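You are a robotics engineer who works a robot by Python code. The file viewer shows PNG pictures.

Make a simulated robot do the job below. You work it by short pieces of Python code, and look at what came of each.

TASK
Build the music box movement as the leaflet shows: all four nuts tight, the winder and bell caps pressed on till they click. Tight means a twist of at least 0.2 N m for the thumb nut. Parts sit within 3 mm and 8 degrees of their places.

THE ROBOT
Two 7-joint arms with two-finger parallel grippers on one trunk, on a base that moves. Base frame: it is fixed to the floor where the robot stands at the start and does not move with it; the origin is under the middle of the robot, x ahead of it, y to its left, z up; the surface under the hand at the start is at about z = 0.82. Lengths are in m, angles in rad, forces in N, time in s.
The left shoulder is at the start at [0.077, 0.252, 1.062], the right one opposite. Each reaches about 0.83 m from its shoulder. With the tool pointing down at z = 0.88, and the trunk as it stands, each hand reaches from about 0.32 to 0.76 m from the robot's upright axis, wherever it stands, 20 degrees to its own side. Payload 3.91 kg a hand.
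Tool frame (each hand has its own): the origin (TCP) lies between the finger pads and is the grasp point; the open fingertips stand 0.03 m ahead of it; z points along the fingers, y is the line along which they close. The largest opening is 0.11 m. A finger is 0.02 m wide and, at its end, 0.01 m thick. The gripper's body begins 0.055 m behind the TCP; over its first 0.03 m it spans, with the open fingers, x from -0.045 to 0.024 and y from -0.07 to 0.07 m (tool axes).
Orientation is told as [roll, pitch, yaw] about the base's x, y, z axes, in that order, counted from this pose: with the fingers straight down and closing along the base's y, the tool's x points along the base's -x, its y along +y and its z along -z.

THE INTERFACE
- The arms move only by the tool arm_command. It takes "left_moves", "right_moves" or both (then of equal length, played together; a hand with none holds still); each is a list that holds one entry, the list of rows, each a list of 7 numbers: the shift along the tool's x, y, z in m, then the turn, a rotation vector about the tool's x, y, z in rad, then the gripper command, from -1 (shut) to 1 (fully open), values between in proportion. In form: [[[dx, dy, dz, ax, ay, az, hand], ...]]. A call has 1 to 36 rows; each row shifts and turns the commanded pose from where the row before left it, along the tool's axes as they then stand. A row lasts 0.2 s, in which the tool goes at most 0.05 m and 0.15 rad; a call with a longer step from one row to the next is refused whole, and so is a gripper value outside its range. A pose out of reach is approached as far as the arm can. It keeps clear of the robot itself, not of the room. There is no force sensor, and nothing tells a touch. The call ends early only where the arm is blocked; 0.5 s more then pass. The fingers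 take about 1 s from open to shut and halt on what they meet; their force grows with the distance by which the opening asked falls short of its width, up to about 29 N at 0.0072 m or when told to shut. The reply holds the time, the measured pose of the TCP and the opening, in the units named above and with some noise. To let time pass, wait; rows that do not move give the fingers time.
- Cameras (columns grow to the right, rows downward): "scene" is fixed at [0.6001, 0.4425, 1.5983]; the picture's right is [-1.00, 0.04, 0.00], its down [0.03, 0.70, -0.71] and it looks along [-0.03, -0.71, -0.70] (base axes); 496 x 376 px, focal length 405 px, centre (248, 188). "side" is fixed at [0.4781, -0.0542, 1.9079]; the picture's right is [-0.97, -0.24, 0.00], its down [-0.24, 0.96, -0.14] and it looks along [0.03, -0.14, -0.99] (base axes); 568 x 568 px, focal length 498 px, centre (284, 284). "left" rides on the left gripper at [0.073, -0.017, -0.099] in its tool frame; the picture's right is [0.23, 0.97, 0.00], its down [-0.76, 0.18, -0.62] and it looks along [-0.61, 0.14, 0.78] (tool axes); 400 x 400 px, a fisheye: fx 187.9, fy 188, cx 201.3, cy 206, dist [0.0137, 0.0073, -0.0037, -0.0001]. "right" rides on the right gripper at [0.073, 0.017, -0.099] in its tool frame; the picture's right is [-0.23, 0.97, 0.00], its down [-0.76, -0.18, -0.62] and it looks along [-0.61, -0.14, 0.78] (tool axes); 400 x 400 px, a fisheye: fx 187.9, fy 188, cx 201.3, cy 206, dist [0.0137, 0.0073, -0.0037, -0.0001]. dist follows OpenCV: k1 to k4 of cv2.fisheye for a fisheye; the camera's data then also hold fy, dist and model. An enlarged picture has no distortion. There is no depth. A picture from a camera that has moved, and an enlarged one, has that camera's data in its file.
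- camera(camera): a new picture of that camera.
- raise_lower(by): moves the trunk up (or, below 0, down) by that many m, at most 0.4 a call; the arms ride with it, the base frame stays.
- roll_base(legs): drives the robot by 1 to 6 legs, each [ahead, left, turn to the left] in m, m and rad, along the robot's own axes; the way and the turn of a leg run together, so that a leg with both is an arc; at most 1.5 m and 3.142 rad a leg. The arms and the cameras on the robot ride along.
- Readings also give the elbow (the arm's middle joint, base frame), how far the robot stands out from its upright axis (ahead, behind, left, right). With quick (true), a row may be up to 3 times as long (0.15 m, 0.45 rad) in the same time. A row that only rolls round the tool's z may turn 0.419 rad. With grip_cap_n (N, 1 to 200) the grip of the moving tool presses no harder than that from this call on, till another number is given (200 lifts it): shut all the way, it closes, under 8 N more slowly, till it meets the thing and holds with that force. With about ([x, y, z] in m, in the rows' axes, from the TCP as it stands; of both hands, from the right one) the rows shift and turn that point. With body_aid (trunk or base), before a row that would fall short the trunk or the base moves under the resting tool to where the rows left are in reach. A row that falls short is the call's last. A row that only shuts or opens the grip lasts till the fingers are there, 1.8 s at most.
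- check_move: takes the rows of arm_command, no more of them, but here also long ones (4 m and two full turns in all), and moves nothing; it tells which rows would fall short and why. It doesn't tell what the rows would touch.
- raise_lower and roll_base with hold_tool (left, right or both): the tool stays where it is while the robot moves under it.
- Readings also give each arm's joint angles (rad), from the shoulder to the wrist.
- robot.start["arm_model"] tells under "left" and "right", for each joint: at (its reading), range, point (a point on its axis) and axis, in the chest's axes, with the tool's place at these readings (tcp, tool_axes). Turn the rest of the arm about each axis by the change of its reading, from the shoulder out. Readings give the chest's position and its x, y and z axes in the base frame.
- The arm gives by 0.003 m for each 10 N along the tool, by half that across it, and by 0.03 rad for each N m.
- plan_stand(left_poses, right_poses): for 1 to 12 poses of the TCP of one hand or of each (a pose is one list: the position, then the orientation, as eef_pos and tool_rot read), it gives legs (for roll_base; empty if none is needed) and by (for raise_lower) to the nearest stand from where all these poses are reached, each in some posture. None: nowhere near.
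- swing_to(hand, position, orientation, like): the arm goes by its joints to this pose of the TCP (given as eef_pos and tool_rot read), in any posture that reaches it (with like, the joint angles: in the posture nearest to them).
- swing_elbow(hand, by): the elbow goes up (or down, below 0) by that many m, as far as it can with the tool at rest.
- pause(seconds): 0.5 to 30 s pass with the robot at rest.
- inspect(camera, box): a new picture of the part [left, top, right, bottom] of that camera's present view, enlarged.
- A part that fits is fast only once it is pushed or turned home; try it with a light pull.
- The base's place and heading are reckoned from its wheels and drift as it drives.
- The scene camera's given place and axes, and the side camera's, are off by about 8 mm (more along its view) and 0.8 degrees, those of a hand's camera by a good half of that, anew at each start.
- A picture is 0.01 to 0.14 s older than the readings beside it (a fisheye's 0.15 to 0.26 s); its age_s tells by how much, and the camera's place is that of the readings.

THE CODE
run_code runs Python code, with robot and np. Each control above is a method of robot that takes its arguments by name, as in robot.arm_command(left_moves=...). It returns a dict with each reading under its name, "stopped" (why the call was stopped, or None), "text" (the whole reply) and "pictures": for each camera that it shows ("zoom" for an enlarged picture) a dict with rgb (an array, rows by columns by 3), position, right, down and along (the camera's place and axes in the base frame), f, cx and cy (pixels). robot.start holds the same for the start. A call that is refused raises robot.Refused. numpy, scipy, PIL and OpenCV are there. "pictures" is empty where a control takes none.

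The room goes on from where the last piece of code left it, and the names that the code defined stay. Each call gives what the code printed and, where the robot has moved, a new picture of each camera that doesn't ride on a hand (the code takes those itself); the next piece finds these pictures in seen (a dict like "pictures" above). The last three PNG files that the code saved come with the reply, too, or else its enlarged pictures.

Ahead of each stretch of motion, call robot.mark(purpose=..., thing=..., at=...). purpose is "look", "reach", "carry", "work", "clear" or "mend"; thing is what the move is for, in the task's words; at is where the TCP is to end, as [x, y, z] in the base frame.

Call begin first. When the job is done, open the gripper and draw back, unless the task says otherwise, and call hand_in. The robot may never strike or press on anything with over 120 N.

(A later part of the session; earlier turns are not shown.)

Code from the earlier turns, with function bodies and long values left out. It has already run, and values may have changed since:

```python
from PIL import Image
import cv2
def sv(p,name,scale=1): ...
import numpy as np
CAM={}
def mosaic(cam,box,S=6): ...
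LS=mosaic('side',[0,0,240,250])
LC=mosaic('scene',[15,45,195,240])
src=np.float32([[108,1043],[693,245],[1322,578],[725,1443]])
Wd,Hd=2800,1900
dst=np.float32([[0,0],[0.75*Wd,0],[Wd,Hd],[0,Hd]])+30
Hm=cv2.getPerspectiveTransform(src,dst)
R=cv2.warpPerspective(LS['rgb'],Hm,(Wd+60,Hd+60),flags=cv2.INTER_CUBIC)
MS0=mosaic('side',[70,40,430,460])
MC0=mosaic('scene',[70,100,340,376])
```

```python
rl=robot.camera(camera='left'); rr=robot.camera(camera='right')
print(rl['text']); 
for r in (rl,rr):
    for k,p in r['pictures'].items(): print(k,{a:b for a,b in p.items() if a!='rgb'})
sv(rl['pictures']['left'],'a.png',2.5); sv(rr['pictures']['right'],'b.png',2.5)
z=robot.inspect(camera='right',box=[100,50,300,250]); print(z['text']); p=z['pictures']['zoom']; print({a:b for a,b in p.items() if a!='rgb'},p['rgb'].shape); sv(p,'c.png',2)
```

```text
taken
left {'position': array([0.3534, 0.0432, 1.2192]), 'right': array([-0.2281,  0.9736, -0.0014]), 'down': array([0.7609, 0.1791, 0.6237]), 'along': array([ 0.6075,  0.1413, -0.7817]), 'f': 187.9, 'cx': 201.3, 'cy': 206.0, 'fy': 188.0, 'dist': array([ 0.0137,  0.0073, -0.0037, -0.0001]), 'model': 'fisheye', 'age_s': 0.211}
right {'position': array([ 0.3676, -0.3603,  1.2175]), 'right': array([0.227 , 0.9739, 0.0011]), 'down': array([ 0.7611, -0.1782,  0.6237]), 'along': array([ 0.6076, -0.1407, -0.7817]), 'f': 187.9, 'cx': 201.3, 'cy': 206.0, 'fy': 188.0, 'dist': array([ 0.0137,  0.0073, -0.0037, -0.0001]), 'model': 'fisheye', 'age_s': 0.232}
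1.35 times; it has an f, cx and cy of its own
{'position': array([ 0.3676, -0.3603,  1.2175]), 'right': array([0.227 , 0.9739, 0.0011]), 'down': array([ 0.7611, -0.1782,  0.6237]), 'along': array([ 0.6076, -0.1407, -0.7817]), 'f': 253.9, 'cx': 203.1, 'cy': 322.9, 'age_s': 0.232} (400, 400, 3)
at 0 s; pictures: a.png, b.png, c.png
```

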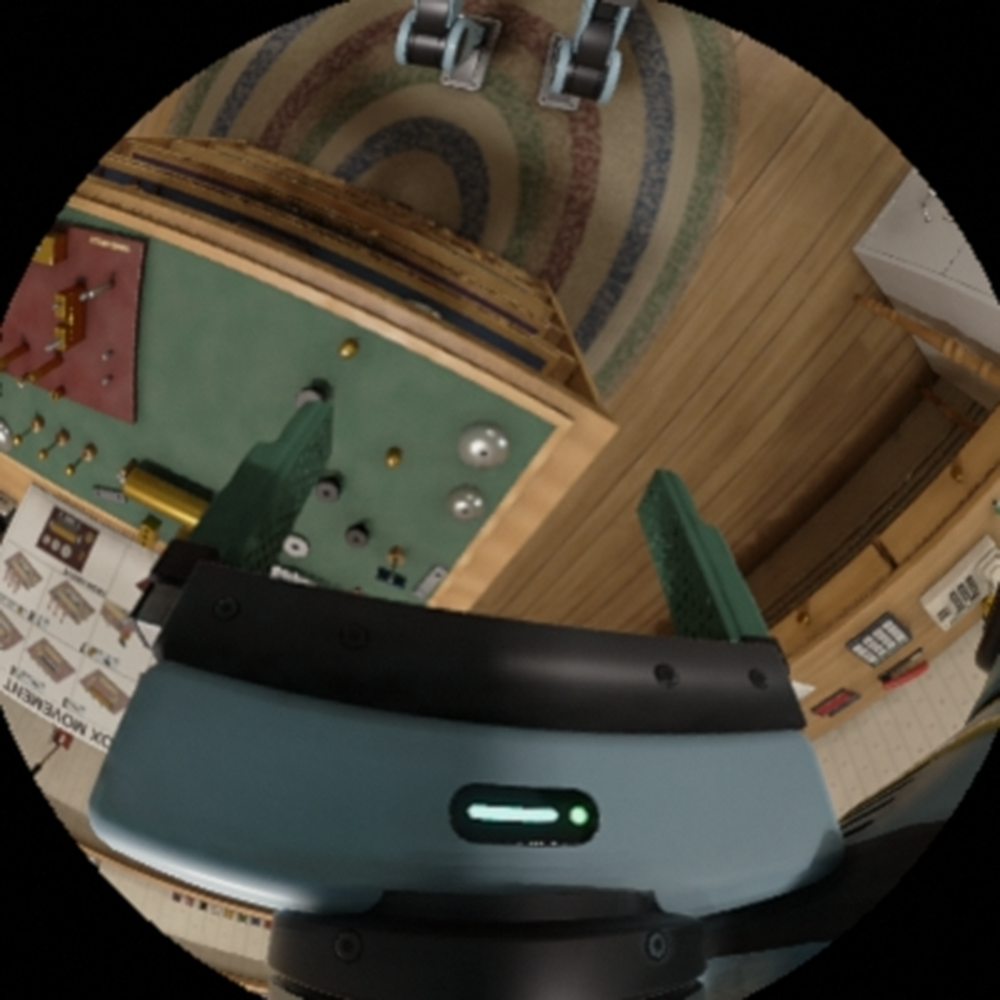

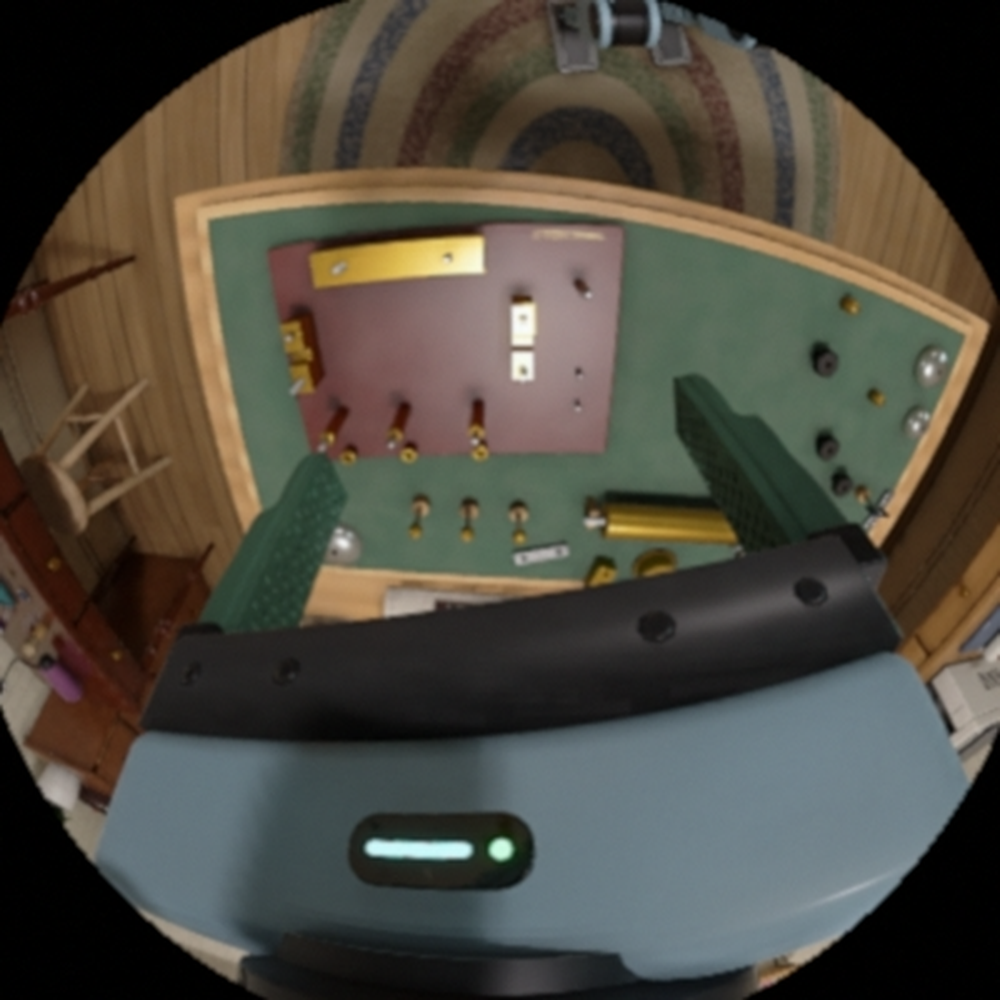

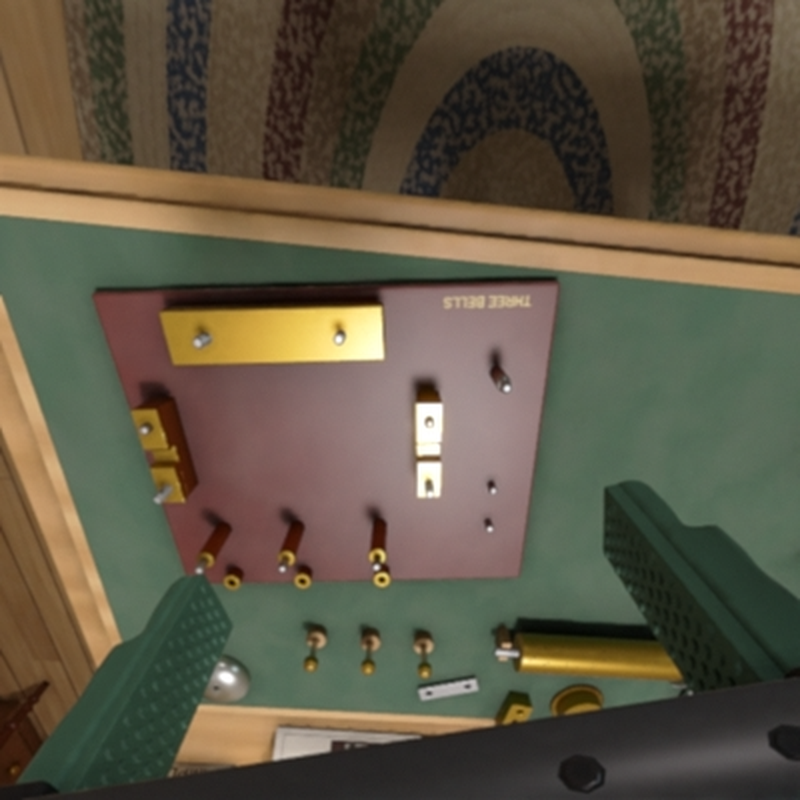

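```python
A=[]
for i in range(8):
    r=robot.camera(camera='right'); p=r['pictures']['right']
    if i==0: print(r.keys())
    print(p['position'],p['along'],p['right'])
r=robot.check_move(right_moves=[[[0,0,0.01,0,0,0,1]]]); print(r.keys(), r['text'])
import inspect as I
print([a for a in dir(robot) if not a.startswith('_')])
```

```text
dict_keys(['stopped', 'text', 'taken', 'pictures'])
[ 0.3676 -0.3603  1.2175] [ 0.6076 -0.1407 -0.7817] [0.227  0.9739 0.0011]
[ 0.3676 -0.3603  1.2175] [ 0.6076 -0.1407 -0.7817] [0.227  0.9739 0.0011]
[ 0.3676 -0.3603  1.2175] [ 0.6076 -0.1407 -0.7817] [0.227  0.9739 0.0011]
[ 0.3676 -0.3603  1.2175] [ 0.6076 -0.1407 -0.7817] [0.227  0.9739 0.0011]
[ 0.3676 -0.3603  1.2175] [ 0.6076 -0.1407 -0.7817] [0.227  0.9739 0.0011]
[ 0.3676 -0.3603  1.2175] [ 0.6076 -0.1407 -0.7817] [0.227  0.9739 0.0011]
[ 0.3676 -0.3603  1.2175] [ 0.6076 -0.1407 -0.7817] [0.227  0.9739 0.0011]
[ 0.3676 -0.3603  1.2175] [ 0.6076 -0.1407 -0.7817] [0.227  0.9739 0.0011]
dict_keys(['stopped', 'text', 'every row is in reach', 'pictures']) every row is in reach
['Refused', 'start']
at 0 s; pictures: scene, side
```

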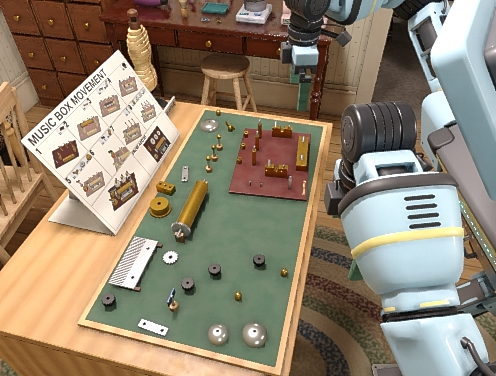

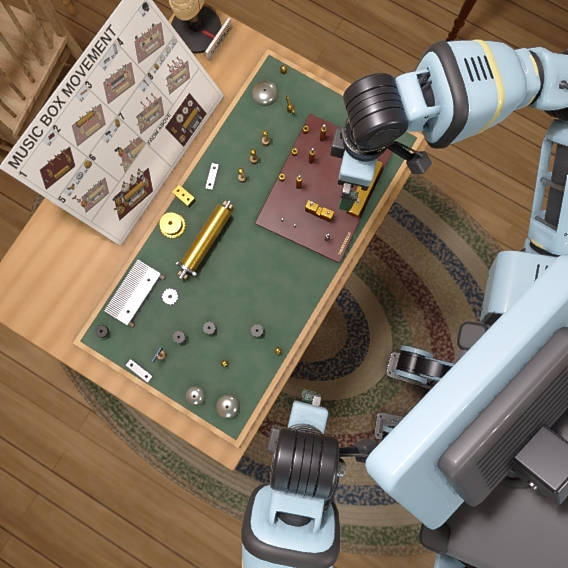

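```python
from scipy.spatial.transform import Rotation as Rot
from scipy.optimize import least_squares
np.set_printoptions(precision=4,suppress=True,linewidth=160)
def Rcam(P):
    R=np.array([P['right'],P['down'],P['along']],float).T
    U,_,Vt=np.linalg.svd(R); return U@Vt
def norm_uv(P,u,v): return np.array([(u-P['cx'])/P['f'],(v-P['cy'])/P['f']])
def darkc(img,u,v,r=16,bright=False,frac=0.5):
    g=img[int(v-r):int(v+r+1),int(u-r):int(u+r+1)].astype(float).sum(2)
    if bright: g=-g
    c=g[r-2:r+3,r-2:r+3].mean()
    yy,xx=np.mgrid[-r:r+1,-r:r+1]; rr=np.hypot(xx,yy)
    o=np.median(g[(rr>r-2)&(rr<=r)])
    m=((g<c+(o-c)*frac)&(rr<=r)).astype(np.uint8)
    n,lab=cv2.connectedComponents(m); l=lab[r,r]
    if l==0: return u,v,0
    cs,_=cv2.findContours((lab==l).astype(np.uint8),cv2.RETR_EXTERNAL,cv2.CHAIN_APPROX_NONE)
    hull=cv2.convexHull(cs[0]); mm=np.zeros_like(m); cv2.fillPoly(mm,[hull],1)
    ys,xs=np.nonzero(mm)
    return int(u-r)+xs.mean()+.5,int(v-r)+ys.mean()+.5,2*np.sqrt(len(xs)/np.pi)
a=lambda x,y:(x+600,y); b=lambda x,y:(x,y+1080)
PK={ # side, scene, hole?
'mFR':(a(593,87),(812,59),0),'mNR':(a(1485,585),(1521,160),0),'mFL':(b(59,727),(89,1316),0),'mNL':(b(999,1322),(1231,1605),0),
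'bellL':(a(568,301),(835,131),1),'sA1':(a(265,767),(692,409),1),'sA2':(a(239,867),(688,468),1),
'bk1':(a(48,904),(542,503),1),'bk2':(a(79,929),(571,512),1),'bk3':(a(109,955),(600,522),1),
'barrel':(b(602,17),(534,620),1),'cb1':(b(472,359),(467,890),1),'cb2':(b(349,550),(376,1064),1),'ratchet':(b(600,459),(602,942),1),
'n1':(b(186,666),(228,1189),1),'n2':(b(652,701),(706,1096),1),'n3':(b(834,647),(867,1008),1),'n4':(b(1121,662),(1134,952),1),
'sB1':(b(369,870),(445,1343),1),'sB2':(b(457,939),(552,1382),1),'bellS':(b(745,1057),(886,1385),1),'bellM':(b(942,1121),(1108,1386),1),
'so3':(a(816,531),(1057,195),0),'so2':(a(749,666),(1039,266),0),'so1':(a(672,820),(1017,353),0),
'po3':(a(926,512),(1140,119),0),'po2':(a(856,654),(1123,190),0),'po1':(a(777,815),(1104,277),0),
'stL':(a(850,975),(1195,361),0),'piL':(a(950,1032),(1285,390),0),'stC1':(a(1131,960),(1393,329),0),
'bp1':(a(675,1073),(1079,490),0),'bp2':(a(750,1108),(1146,497),0),'arbor':(a(950,1167),(1321,457),0),
'cbA':(b(406,238),(387,820),0),'cbB':(b(542,322),(527,849),0),'cbC':(b(343,629),(382,1132),0),'cbD':(b(205,544),(230,1096),0),
}
def tri(rays):
    A=np.zeros((3,3));B=np.zeros(3)
    for o,d in rays:
        d=d/np.linalg.norm(d); M=np.eye(3)-np.outer(d,d); A+=M;B+=M@o
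    X=np.linalg.solve(A,B)
    return X,max(np.linalg.norm(np.cross(X-o,d/np.linalg.norm(d))) for o,d in rays)
def ray0(P,u,v):
    n=norm_uv(P,u,v); return np.array(P['position']),Rcam(P)@np.array([n[0],n[1],1])
PX={}
for k,(s,c,h) in PK.items():
    ds=dc=0
    if h:
        u,v,ds=darkc(MS0['rgb'],*s,r=18 if k in('barrel','ratchet') else 15); s2=(u,v)
        u,v,dc=darkc(MC0['rgb'],*c,r=17 if k in('barrel','ratchet') else 14); c2=(u,v)
    else: s2,c2=s,c
    PX[k]=(s2,c2)
    X,e=tri([ray0(MS0,*s2),ray0(MC0,*c2)])
    print(k,X,round(e*1000,1),np.round(np.subtract(s2,s),1),np.round(np.subtract(c2,c),1),round(ds,1),round(dc,1))
```

```text
mFR [ 0.6894 -0.7358  0.8173] 7.6 [0 0] [0 0] 0 0
mNR [ 0.3064 -0.6109  0.827 ] 7.3 [0 0] [0 0] 0 0
mFL [0.9204 0.0197 0.8136] 1.3 [0 0] [0 0] 0 0
mNL [0.535  0.1386 0.8243] 1.4 [0 0] [0 0] 0 0
bellL [ 0.6723 -0.6334  0.8391] 6.8 [0.2 0.1] [1.2 0.9] 15.2 9.6
sA1 [ 0.7382 -0.4295  0.8253] 5.0 [0.6 0.3] [-0.  1.] 20.2 12.9
sA2 [ 0.7373 -0.3887  0.8254] 4.7 [0.4 0.9] [0.5 0.5] 20.5 13.6
bk1 [ 0.7991 -0.3541  0.8386] 4.3 [ 0.7 -0. ] [0.9 0.4] 18.8 13.1
bk2 [ 0.7854 -0.3471  0.8388] 4.3 [0.  0.8] [0.9 1. ] 19.0 13.0
bk3 [ 0.7717 -0.3401  0.8392] 4.3 [0.4 0.8] [1.1 0.6] 18.7 13.3
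barrel [ 0.7939 -0.2775  0.843 ] 3.7 [0.2 0.9] [0.7 0.6] 26.8 20.1
cb1 [ 0.8076 -0.1449  0.8306] 2.7 [1.  1.3] [1.1 0.9] 21.5 17.9
cb2 [ 0.8315 -0.0672  0.83  ] 2.1 [0.3 0.5] [0.3 0.5] 21.4 19.6
ratchet [ 0.7537 -0.1213  0.826 ] 2.6 [0.5 0. ] [0.7 0.6] 27.1 23.4
n1 [ 0.8733 -0.0131  0.8374] 1.6 [0.3 1.2] [-0.1  1. ] 19.0 18.5
n2 [ 0.7077 -0.0411  0.8416] 2.1 [0.6 1. ] [0.2 0.6] 19.0 17.6
n3 [ 0.6503 -0.0752  0.843 ] 2.5 [0.3 0.3] [-0.   0.5] 19.0 16.6
n4 [ 0.55   -0.0943  0.8454] 2.9 [0.5 1. ] [0.3 0.5] 18.8 16.4
sB1 [0.7927 0.0412 0.8252] 1.3 [0.9 0.6] [0.5 0.8] 22.3 22.0
sB2 [0.755  0.057  0.8264] 1.3 [0.9 0.9] [0.2 0.3] 22.1 22.8
bellS [0.6424 0.0704 0.8417] 1.4 [0.5 1. ] [0.8 0.6] 20.0 20.4
bellM [0.57   0.0747 0.8434] 1.6 [0.8 0.8] [0.4 0.8] 20.2 20.8
so3 [ 0.5574 -0.5609  0.8484] 6.6 [0 0] [0 0] 0 0
so2 [ 0.5689 -0.5028  0.8487] 6.2 [0 0] [0 0] 0 0
so1 [ 0.5821 -0.4379  0.8483] 5.7 [0 0] [0 0] 0 0
po3 [ 0.5169 -0.5527  0.8998] 6.2 [0 0] [0 0] 0 0
po2 [ 0.5288 -0.4946  0.9   ] 6.0 [0 0] [0 0] 0 0
po1 [ 0.5417 -0.4302  0.8991] 5.6 [0 0] [0 0] 0 0
stL [ 0.5034 -0.3832  0.8874] 5.4 [0 0] [0 0] 0 0
piL [ 0.4636 -0.3748  0.8763] 4.9 [0 0] [0 0] 0 0
stC1 [ 0.4077 -0.4169  0.8748] 6.0 [0 0] [0 0] 0 0
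bp1 [ 0.5574 -0.345   0.8462] 5.0 [0 0] [0 0] 0 0
bp2 [ 0.5277 -0.3386  0.8468] 5.1 [0 0] [0 0] 0 0
arbor [ 0.453  -0.3258  0.8802] 5.3 [0 0] [0 0] 0 0
cbA [ 0.845  -0.1829  0.8289] 3.1 [0 0] [0 0] 0 0
cbB [ 0.787  -0.1645  0.8307] 2.7 [0 0] [0 0] 0 0
cbC [ 0.8256 -0.0394  0.8289] 1.7 [0 0] [0 0] 0 0
cbD [ 0.8832 -0.057   0.8285] 2.0 [0 0] [0 0] 0 0
at 0 s; pictures: none, as the robot has not moved
```

```python
from PIL import ImageDraw
PT={k:tri([ray0(MS0,*PX[k][0]),ray0(MC0,*PX[k][1])])[0] for k in PX}
CAL={c:np.zeros(6) for c in ['side','scene','left','right']}
def pose(P,cam,cal=None,extra=None):
    c=(CAL[cam] if cal is None else cal)
    if extra is not None: c=c+extra
    R=Rcam(P); return np.array(P['position'])+R@c[:3], R@Rot.from_rotvec(c[3:]).as_matrix()
def proj(P,X):
    o,R=pose(P,P['cam']); q=(np.asarray(X)-o)@R
    return np.stack([P['cx']+P['f']*q[...,0]/q[...,2],P['cy']+P['f']*q[...,1]/q[...,2]],-1)
def ray(P,u,v):
    o,R=pose(P,P['cam']); n=norm_uv(P,u,v); d=R@np.array([n[0],n[1],1]); return o,d/np.linalg.norm(d)
def onz(P,u,v,z):
    o,d=ray(P,u,v); return o+d*(z-o[2])/d[2]
MS0['cam']='side';MC0['cam']='scene'
def full(cam):
    p=robot.camera(camera=cam)['pictures'][cam]; p['cam']=cam; return p
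def rawpx(F,X):
    o,R=pose(F,F['cam']); q=(np.asarray(X)-o)@R
    if F.get('model')=='fisheye':
        r=np.hypot(q[0],q[1]); th=np.arctan2(r,q[2]); k=F['dist']
        td=th*(1+k[0]*th**2+k[1]*th**4+k[2]*th**6+k[3]*th**8)
        return np.array([F['cx']+F['f']*td*q[0]/r,F['cy']+F['fy']*td*q[1]/r])
    return np.array([F['cx']+F['f']*q[0]/q[2],F['cy']+F['f']*q[1]/q[2]])
def zoom(F,X,S=6):
    H,W=F['rgb'].shape[:2]; u,v=rawpx(F,X); bw,bh=W/S,H/S
    x0=float(np.clip(u-bw/2,0,W-bw)); y0=float(np.clip(v-bh/2,0,H-bh))
    z=robot.inspect(camera=F['cam'],box=[x0,y0,x0+bw,y0+bh])['pictures']['zoom']; z['cam']=F['cam']; return z
def tile(P,uv,half=30,k=4,label='',marks=()):
    u,v=uv; x0,y0=int(round(u))-half,int(round(v))-half
    M=np.array([[k,0,-x0*k+(k-1)/2],[0,k,-y0*k+(k-1)/2]],float)
    t=cv2.warpAffine(P['rgb'],M,(2*half*k,2*half*k),flags=cv2.INTER_CUBIC)
    im=Image.fromarray(t); d=ImageDraw.Draw(im)
    for m in [uv]+list(marks):
        x,y=(m[0]-x0)*k,(m[1]-y0)*k
        for s in (-1,1):
            d.line([x+s*3,y,x+s*9,y],fill=(0,255,255)); d.line([x,y+s*3,x,y+s*9],fill=(0,255,255))
    d.text((3,3),label,fill=(255,255,0))
    return im,(x0,y0,k)
def sheet(tiles,name,cols=6):
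    w,h=tiles[0].size; rows=(len(tiles)+cols-1)//cols
    S=Image.new('RGB',(w*min(cols,len(tiles)),h*rows))
    for i,t in enumerate(tiles): S.paste(t,((i%cols)*w,(i//cols)*h))
    S.save(name)
FR0=full('right'); FL0=full('left')
ZR={};ts=[]
namesR=['mNR','mNL','sA1','sA2','so1','so2','so3','po1','po2','po3','stL','piL','stC1','bp1','bp2','arbor','n2','n3','n4','bellS','bellM','bellL','bk3','bk2']
for k in namesR:
    z=zoom(FR0,PT[k]); ZR[k]=z; ts.append(tile(z,proj(z,PT[k]),half=60,k=2,label=k+' f%d'%z['f'])[0])
sheet(ts,'a.png')
ZL={};ts=[]
namesL=['mNL','n2','n3','n4','bellS','bellM','ratchet','sB2','bp1','bp2','arbor','piL','sA1','sA2','so1','stL']
for k in namesL:
    z=zoom(FL0,PT[k]); ZL[k]=z; ts.append(tile(z,proj(z,PT[k]),half=60,k=2,label=k+' f%d'%z['f'])[0])
sheet(ts,'b.png')
```

```text
at 0 s; pictures: a.png, b.png
```

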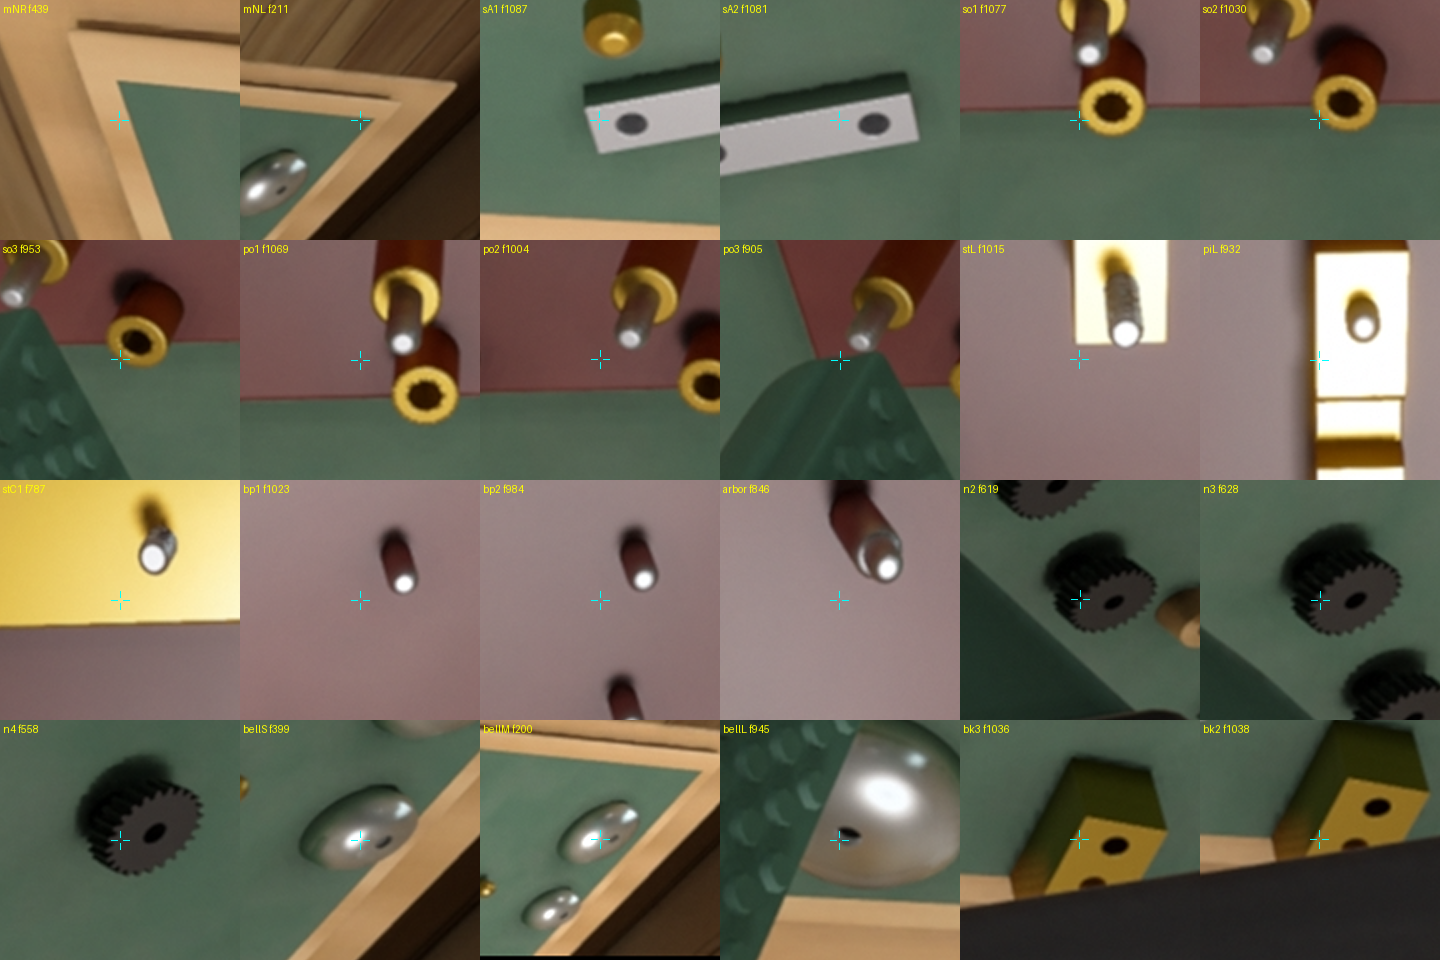

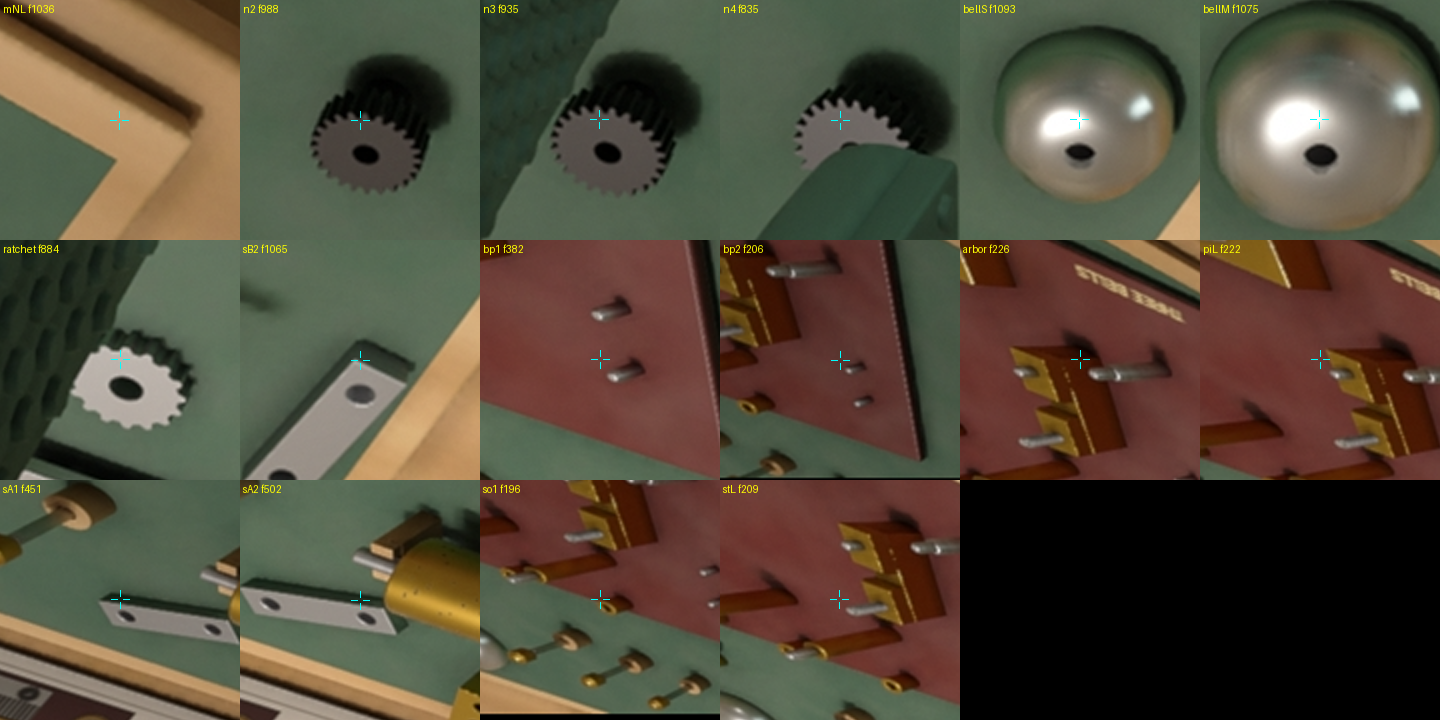

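```python
OBS=[] # dict(P(meta), name, uv, sig, grp)
def meta(P): return {k:v for k,v in P.items() if k!='rgb'}
def addobs(P,name,uv,sig=1.0,grp=None):
    global OBS
    OBS=[o for o in OBS if not(o['name']==name and o['cam']==P['cam'] and o['grp']==grp)]
    OBS.append(dict(P=meta(P),cam=P['cam'],name=name,uv=np.array(uv,float),sig=sig,grp=grp))
for k in PX:
    addobs(MS0,k,PX[k][0],0.6 if PK[k][2] else 1.5); addobs(MC0,k,PX[k][1],0.6 if PK[k][2] else 1.5)
def fromsheet(Z,names,picks,half,k,cols,grp,sig=0.8):
    for n,(x,y) in picks.items():
        i=names.index(n); uv=proj(Z[n],PT[n]); x0,y0=int(round(uv[0]))-half,int(round(uv[1]))-half
        addobs(Z[n],n,(x0+(x+.5-(i%cols)*2*half*k)/k,y0+(y+.5-(i//cols)*2*half*k)/k),sig,grp)
fromsheet(ZR,namesR,dict(mNR=(117,80),mNL=(401,101),sA1=(631,124),sA2=(874,124),so1=(1112,106),so2=(1345,103),so3=(137,342),po1=(402,343),po2=(630,339),po3=(860,342),stL=(1125,334),piL=(1363,327),stC1=(153,558),bp1=(403,583),bp2=(644,579),arbor=(888,568),n2=(1113,602),n3=(1355,600),n4=(154,833),bk3=(1115,846)),60,2,6,'R0')
fromsheet(ZL,namesL,dict(mNL=(117,159),n2=(365,154),n3=(607,152),bellS=(1080,155),bellM=(1321,157),ratchet=(126,388),sB2=(360,396),sA1=(126,616),sA2=(366,619),so1=(613,607),bp1=(611,377)),60,2,6,'L0')
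SAMEZ=[['mFR','mNR','mFL','mNL'],['sA1','sA2','sB1','sB2'],['bk1','bk2','bk3'],['n1','n2','n3','n4'],['so1','so2','so3'],['po1','po2','po3'],['bp1','bp2'],['cb1','cb2','cbB','cbC']]
EXTRA=[]  # functions (pts)->residual list
GRP={}
def BA(verbose=True,gs=(0.0005,0.002)):
    names=sorted({o['name'] for o in OBS}); grps=sorted({o['grp'] for o in OBS if o['grp']})
    cams=list(CAL); ni={n:i for i,n in enumerate(names)}; gi={g:i for i,g in enumerate(grps)}
    x0=np.concatenate([np.concatenate([CAL[c] for c in cams])]+[GRP.get(g,np.zeros(6)) for g in grps]+[PT[n] for n in names])
    o0=np.array([o['P']['position'] for o in OBS]); R0=np.array([Rcam(o['P']) for o in OBS])
    ci=np.array([cams.index(o['cam']) for o in OBS]); gg=np.array([gi.get(o['grp'],-1) for o in OBS]); pi=np.array([ni[o['name']] for o in OBS])
    nuv=np.array([norm_uv(o['P'],*o['uv']) for o in OBS]); w=np.array([o['P']['f']/o['sig'] for o in OBS])
    def unpack(x): return x[:24].reshape(4,6),x[24:24+6*len(grps)].reshape(-1,6),x[24+6*len(grps):].reshape(-1,3)
    def rep(x):
        C,G,X=unpack(x); c=C[ci]+np.vstack([G,np.zeros((1,6))])[gg]
        o=o0+np.einsum('nij,nj->ni',R0,c[:,:3]); R=R0@Rot.from_rotvec(c[:,3:]).as_matrix()
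        q=np.einsum('nij,ni->nj',R,X[pi]-o); return (q[:,:2]/q[:,2:]-nuv)*w[:,None]
    def res(x):
        C,G,X=unpack(x); r=[rep(x).ravel()]
        for i,c in enumerate(cams):
            s=(1 if c in('side','scene') else 0.55); r.append(C[i]/(s*np.array([.006,.006,.012,.01,.01,.01])))
        r.append((G/np.array([gs[0]]*3+[gs[1]]*3)).ravel())
        for s in SAMEZ:
            z=np.array([X[ni[n],2] for n in s if n in ni]); r.append((z-z.mean())/0.0001)
        pts={n:X[ni[n]] for n in names}
        for f in EXTRA: r.append(np.atleast_1d(f(pts,dict(zip(cams,C)))))
        return np.concatenate(r)
    s=least_squares(res,x0,x_scale=1e-3,loss='soft_l1',f_scale=2.0)
    C,G,X=unpack(s.x)
    for i,c in enumerate(cams): CAL[c]=C[i].copy()
    for g in grps: GRP[g]=G[gi[g]].copy()
    for n in names: PT[n]=X[ni[n]].copy()
    e=np.linalg.norm(rep(s.x),axis=1)
    if verbose:
        print('cost',s.cost,'rms',np.sqrt((e**2).mean()))
        for c in cams: print(c,CAL[c])
        for g in grps: print(g,GRP[g])
        print('worst',[(OBS[i]['name'],OBS[i]['cam'],OBS[i]['grp'],round(e[i],1)) for i in np.argsort(-e)[:8]])
    return s
s=BA()
for k in PT: print(k,PT[k])
nm=['mFR','mNR','mFL','mNL','so1','so2','so3','po1','po2','po3','stL','piL','stC1','bp1','bp2','arbor','bellL','bellS','bellM','sA1','sA2','cbA','cbB','cbC']
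sheet([tile(MS0,proj(MS0,PT[k]),half=24,k=5,label=k)[0] for k in nm],'a.png')
sheet([tile(MC0,proj(MC0,PT[k]),half=24,k=5,label=k)[0] for k in nm],'b.png')
```

```text
cost 60.607092565644955 rms 1.7936954452257738
side [ 0.0021 -0.0004  0.0058 -0.004  -0.0078 -0.0009]
scene [-0.0036 -0.0039 -0.0014 -0.0055  0.0081  0.0122]
left [ 0.0014 -0.0009 -0.0055  0.0012  0.0028  0.0018]
right [ 0.0004  0.0005  0.0068 -0.0049  0.0049 -0.0007]
L0 [ 0.     -0.     -0.      0.0002  0.0004  0.0002]
R0 [ 0.      0.      0.     -0.0006  0.0006 -0.0001]
worst [('mNL', 'right', 'R0', np.float64(17.6)), ('so1', 'left', 'L0', np.float64(3.7)), ('mNL', 'side', None, np.float64(1.3)), ('mNL', 'scene', None, np.float64(1.3)), ('mNR', 'side', None, np.float64(1.1)), ('bp1', 'left', 'L0', np.float64(1.0)), ('piL', 'side', None, np.float64(0.9)), ('n4', 'right', 'R0', np.float64(0.9))]
mFR [ 0.6846 -0.7168  0.8292]
mNR [ 0.3069 -0.5989  0.8292]
mFL [0.9167 0.024  0.8292]
mNL [0.5378 0.1424 0.8292]
bellL [ 0.6685 -0.6177  0.8495]
sA1 [ 0.7349 -0.418   0.8363]
sA2 [ 0.7343 -0.378   0.8363]
bk1 [ 0.7952 -0.3439  0.8504]
bk2 [ 0.7818 -0.3371  0.8504]
bk3 [ 0.7684 -0.3303  0.8504]
barrel [ 0.7907 -0.2688  0.8545]
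cb1 [ 0.8053 -0.1384  0.842 ]
cb2 [ 0.8293 -0.0619  0.842 ]
ratchet [ 0.7526 -0.1153  0.8362]
n1 [ 0.8707 -0.0087  0.8503]
n2 [ 0.7079 -0.0363  0.8503]
n3 [ 0.651  -0.0701  0.8503]
n4 [ 0.5515 -0.089   0.8503]
sB1 [0.7922 0.045  0.8363]
sB2 [0.7553 0.0607 0.8363]
bellS [0.6443 0.074  0.8483]
bellM [0.5725 0.0785 0.8482]
so3 [ 0.556  -0.5482  0.8555]
so2 [ 0.5678 -0.4911  0.8555]
so1 [ 0.5811 -0.4273  0.8554]
po3 [ 0.516  -0.5398  0.9062]
po2 [ 0.5279 -0.4829  0.9062]
po1 [ 0.5409 -0.4194  0.9062]
stL [ 0.5034 -0.3738  0.8932]
piL [ 0.4641 -0.3656  0.8812]
stC1 [ 0.4085 -0.4072  0.8788]
bp1 [ 0.5572 -0.3361  0.8531]
bp2 [ 0.5278 -0.3297  0.8531]
arbor [ 0.4538 -0.3172  0.885 ]
cbA [ 0.8416 -0.1757  0.8415]
cbB [ 0.7849 -0.1577  0.842 ]
cbC [ 0.8235 -0.0342  0.842 ]
cbD [ 0.8801 -0.0518  0.8419]
at 0 s; pictures: a.png, b.png
```

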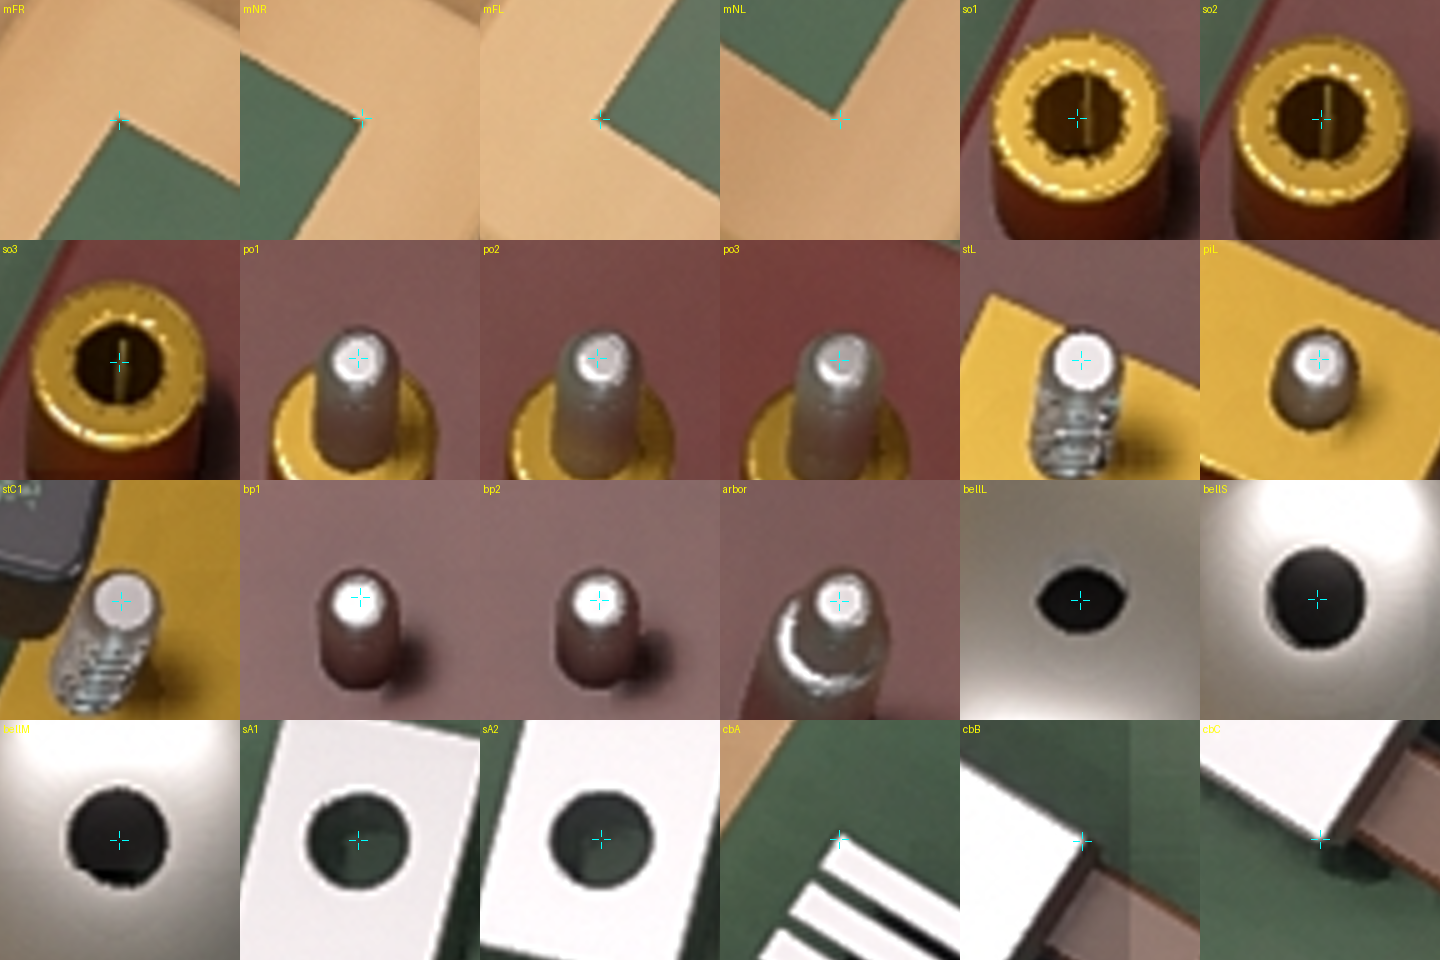

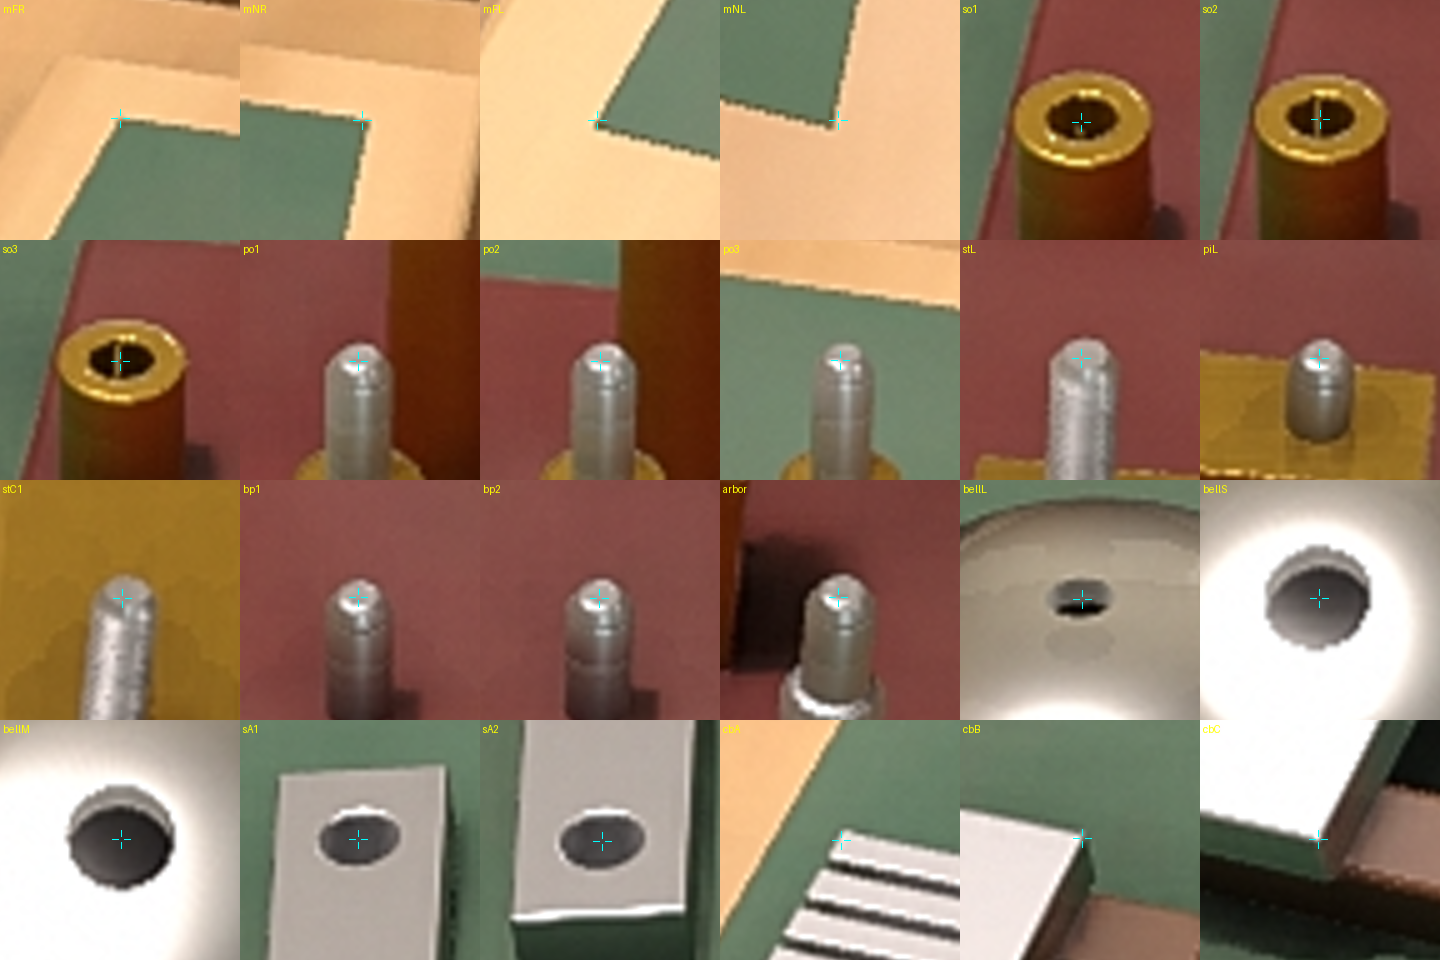

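```python
def repick(P,names,picks,half,k,cols,grp=None,sig=0.6,Z=None):
    for n,(x,y) in picks.items():
        Q=P if Z is None else Z[n]
        i=names.index(n); uv=proj(Q,PT[n]); x0,y0=int(round(uv[0]))-half,int(round(uv[1]))-half
        addobs(Q,n,(x0+(x+.5-(i%cols)*2*half*k)/k,y0+(y+.5-(i//cols)*2*half*k)/k),sig,grp)
repick(MS0,nm,dict(mFR=(120,116),mNR=(364,121),mFL=(597,118),mNL=(834,116),so1=(1078,116),so2=(1321,119),so3=(119,364),po1=(357,358),po2=(601,358),po3=(842,359),stL=(1083,361),piL=(1318,358),stC1=(123,603),bp1=(357,600),bp2=(599,599),arbor=(841,600)),24,5,6)
repick(MC0,nm,dict(mFR=(120,120),mNR=(369,121),mFL=(597,126),mNL=(834,129),so1=(1082,118),so2=(1321,118),so3=(121,359),po1=(360,357),po2=(604,356),po3=(843,356),stL=(1084,355),piL=(1321,353),stC1=(124,593),bp1=(359,594),bp2=(601,594),arbor=(840,590),bellL=(1081,597)),24,5,6)
OBS=[o for o in OBS if not((o['name'],o['grp']) in [('mNL','R0'),('so1','L0'),('bp1','L0')] or (o['name']=='bellL' and o['cam']=='side'))]
addobs(MS0,'bellL',np.array(PX['bellL'][0])+[0,-1.6],1.0)
s=BA()
B=mosaic('side',[340,300,568,568],S=4); sv(B,'a.png')
print(onz(MS0,(388-70)*6,(365-40)*6,0.03),onz(MS0,(377-70)*6,(425-40)*6,0.03))
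def P6(x,y,z,yaw): return [x,y,z,0,0,yaw]
poses=[P6(0.8707,-0.0087,0.865,0),P6(0.64,-0.68,0.865,-0.3),P6(0.83,-0.11,0.87,-0.3),P6(0.78,-0.337,0.865,-0.3),P6(0.79,-0.27,0.865,-0.3),P6(0.39,-0.485,0.9,-0.2),P6(0.41,-0.407,0.9,-0.2),P6(0.77,0.053,0.86,0),P6(0.57,0.078,0.86,0)]
r=robot.plan_stand(right_poses=poses); print(r['text'])
r=robot.plan_stand(right_poses=poses[1:7]); print(r['text'])
```

```text
cost 7.966855732943739 rms 0.2968614161148353
side [ 0.0001  0.0005  0.0058 -0.0032 -0.0049 -0.0007]
scene [-0.0024 -0.0029  0.0001 -0.0043  0.0081  0.0127]
left [ 0.0014 -0.0013 -0.006   0.0016  0.0025  0.002 ]
right [ 0.      0.0009  0.0055 -0.0025  0.0051 -0.0002]
L0 [ 0.     -0.     -0.      0.0002  0.0003  0.0003]
R0 [ 0.      0.      0.     -0.0003  0.0006 -0.    ]
worst [('cbC', 'scene', None, np.float64(0.8)), ('cbC', 'side', None, np.float64(0.7)), ('bp1', 'right', 'R0', np.float64(0.6)), ('mFL', 'side', None, np.float64(0.6)), ('bp1', 'side', None, np.float64(0.5)), ('po1', 'side', None, np.float64(0.5)), ('po3', 'right', 'R0', np.float64(0.5)), ('stL', 'right', 'R0', np.float64(0.5))]
[ 0.1035 -0.1086  0.03  ] [0.0969 0.1122 0.03  ]
legs: [[0.15, 0.0, 0.0], [0.0, 0.0, 0.524]]
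by: -0.1
legs: [[0.15, 0.0, 0.0], [0.0, 0.0, 0.524]]
by: -0.1
at 0 s; pictures: scene, side, a.png
```

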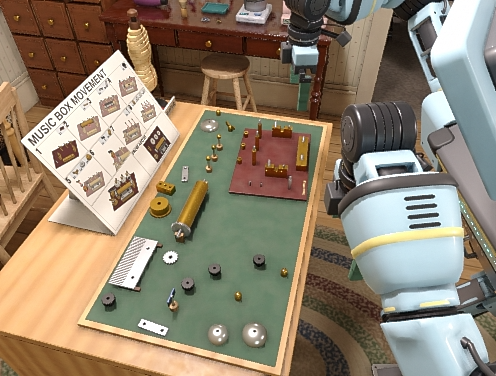

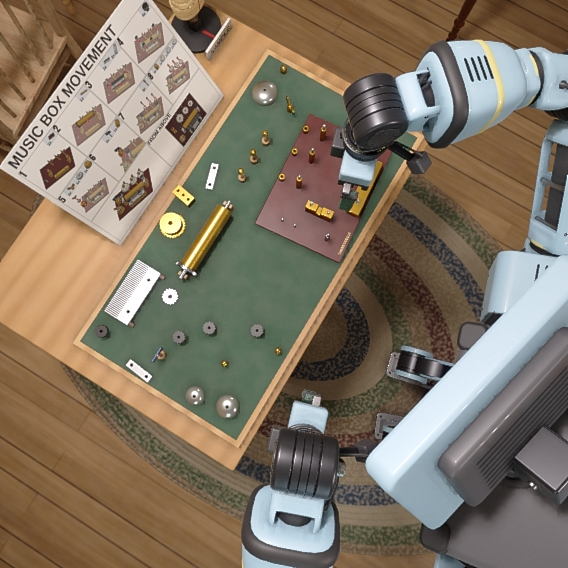

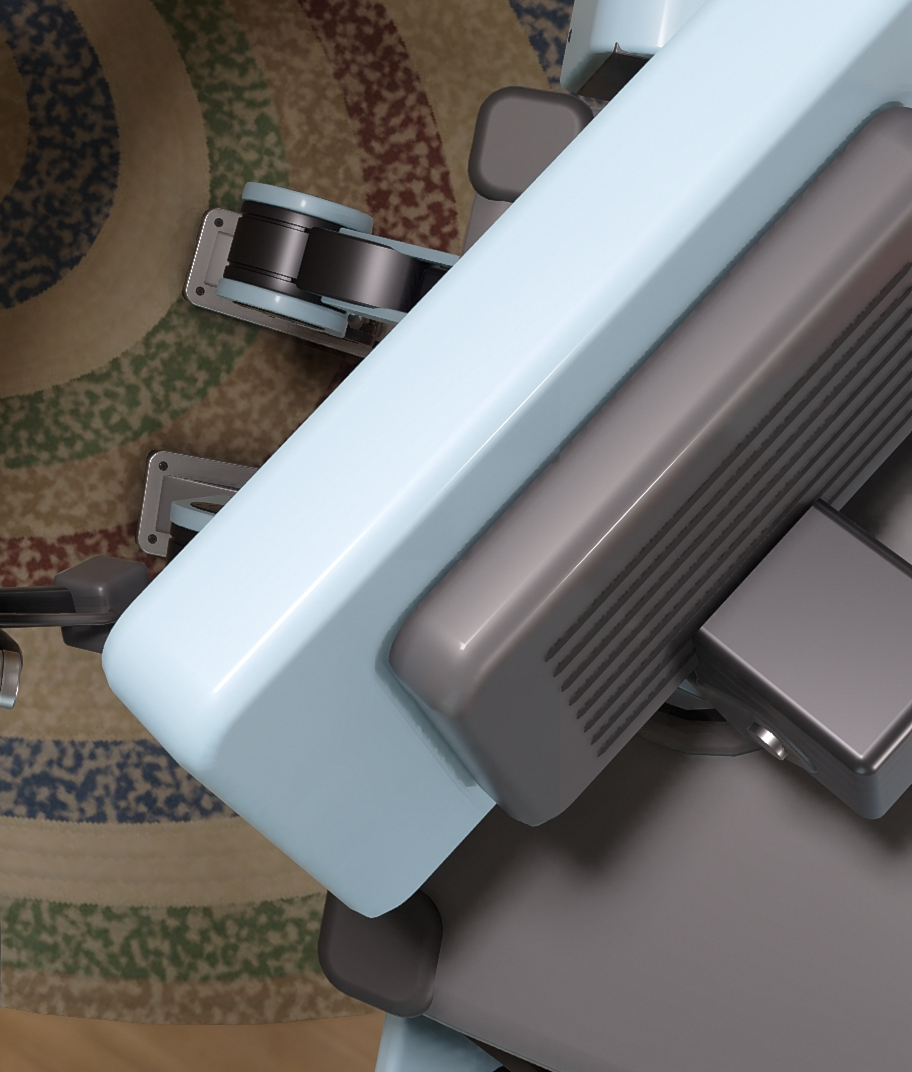

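```python
def gridcrop(P,uv,half=80,k=3,label='',pts=None,lines=None,step=None):
    u,v=uv; x0,y0=int(round(u))-half,int(round(v))-half
    M=np.array([[k,0,-x0*k+(k-1)/2],[0,k,-y0*k+(k-1)/2]],float)
    t=cv2.warpAffine(P['rgb'],M,(int(2*half*k),int(2*half*k)),flags=cv2.INTER_CUBIC)
    im=Image.fromarray(t); d=ImageDraw.Draw(im)
    if lines is not None:
        for L in lines:
            q=(proj(P,np.array(L))-[x0,y0])*k-0.5; d.line([tuple(a) for a in q],fill=(255,0,255))
    if pts is not None:
        for X in pts:
            x,y=(proj(P,X)-[x0,y0])*k-0.5
            for s in (-1,1):
                d.line([x+s*2,y,x+s*7,y],fill=(0,255,255)); d.line([x,y+s*2,x,y+s*7],fill=(0,255,255))
    d.text((3,3),label,fill=(255,255,0))
    return im,(P,x0,y0,k)
SH={}
def show(items,name='a.png',cols=3):
    sheet([i[0] for i in items],name,cols); SH[name[0]]=(items[0][0].size[0],cols,[i[1] for i in items])
def sp(s,x,y):
    w,cols,L=SH[s]; i=int(y//w)*cols+int(x//w); P,x0,y0,k=L[i]
    return P,x0+(x%w+.5)/k,y0+(y%w+.5)/k
def sray(s,x,y): return ray(*sp(s,x,y))
def sz(s,x,y,z): return onz(*sp(s,x,y),z)
def stri(*a):
    X,e=tri([sray(*q) for q in a]); return X,round(e*1000,2)
its=[];itc=[]
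for lab,uv,z in [('cylR',a(345,990),0.86),('cylL',b(685,310),0.86),('bearL',a(895,1020),0.87),('fly',b(535,808),0.86),('winder',a(722,400),0.85),('ham1',a(428,805),0.86),('barrel',b(612,25),0.85),('ratchet',b(600,459),0.835),('n3',b(834,647),0.845)]:
    X=onz(MS0,*uv,z); its.append(gridcrop(MS0,uv,96,2.5,lab)); itc.append(gridcrop(MC0,proj(MC0,X),96,2.5,lab))
show(its,'a.png'); show(itc,'b.png')
```

```text
at 0 s; pictures: a.png, b.png
```

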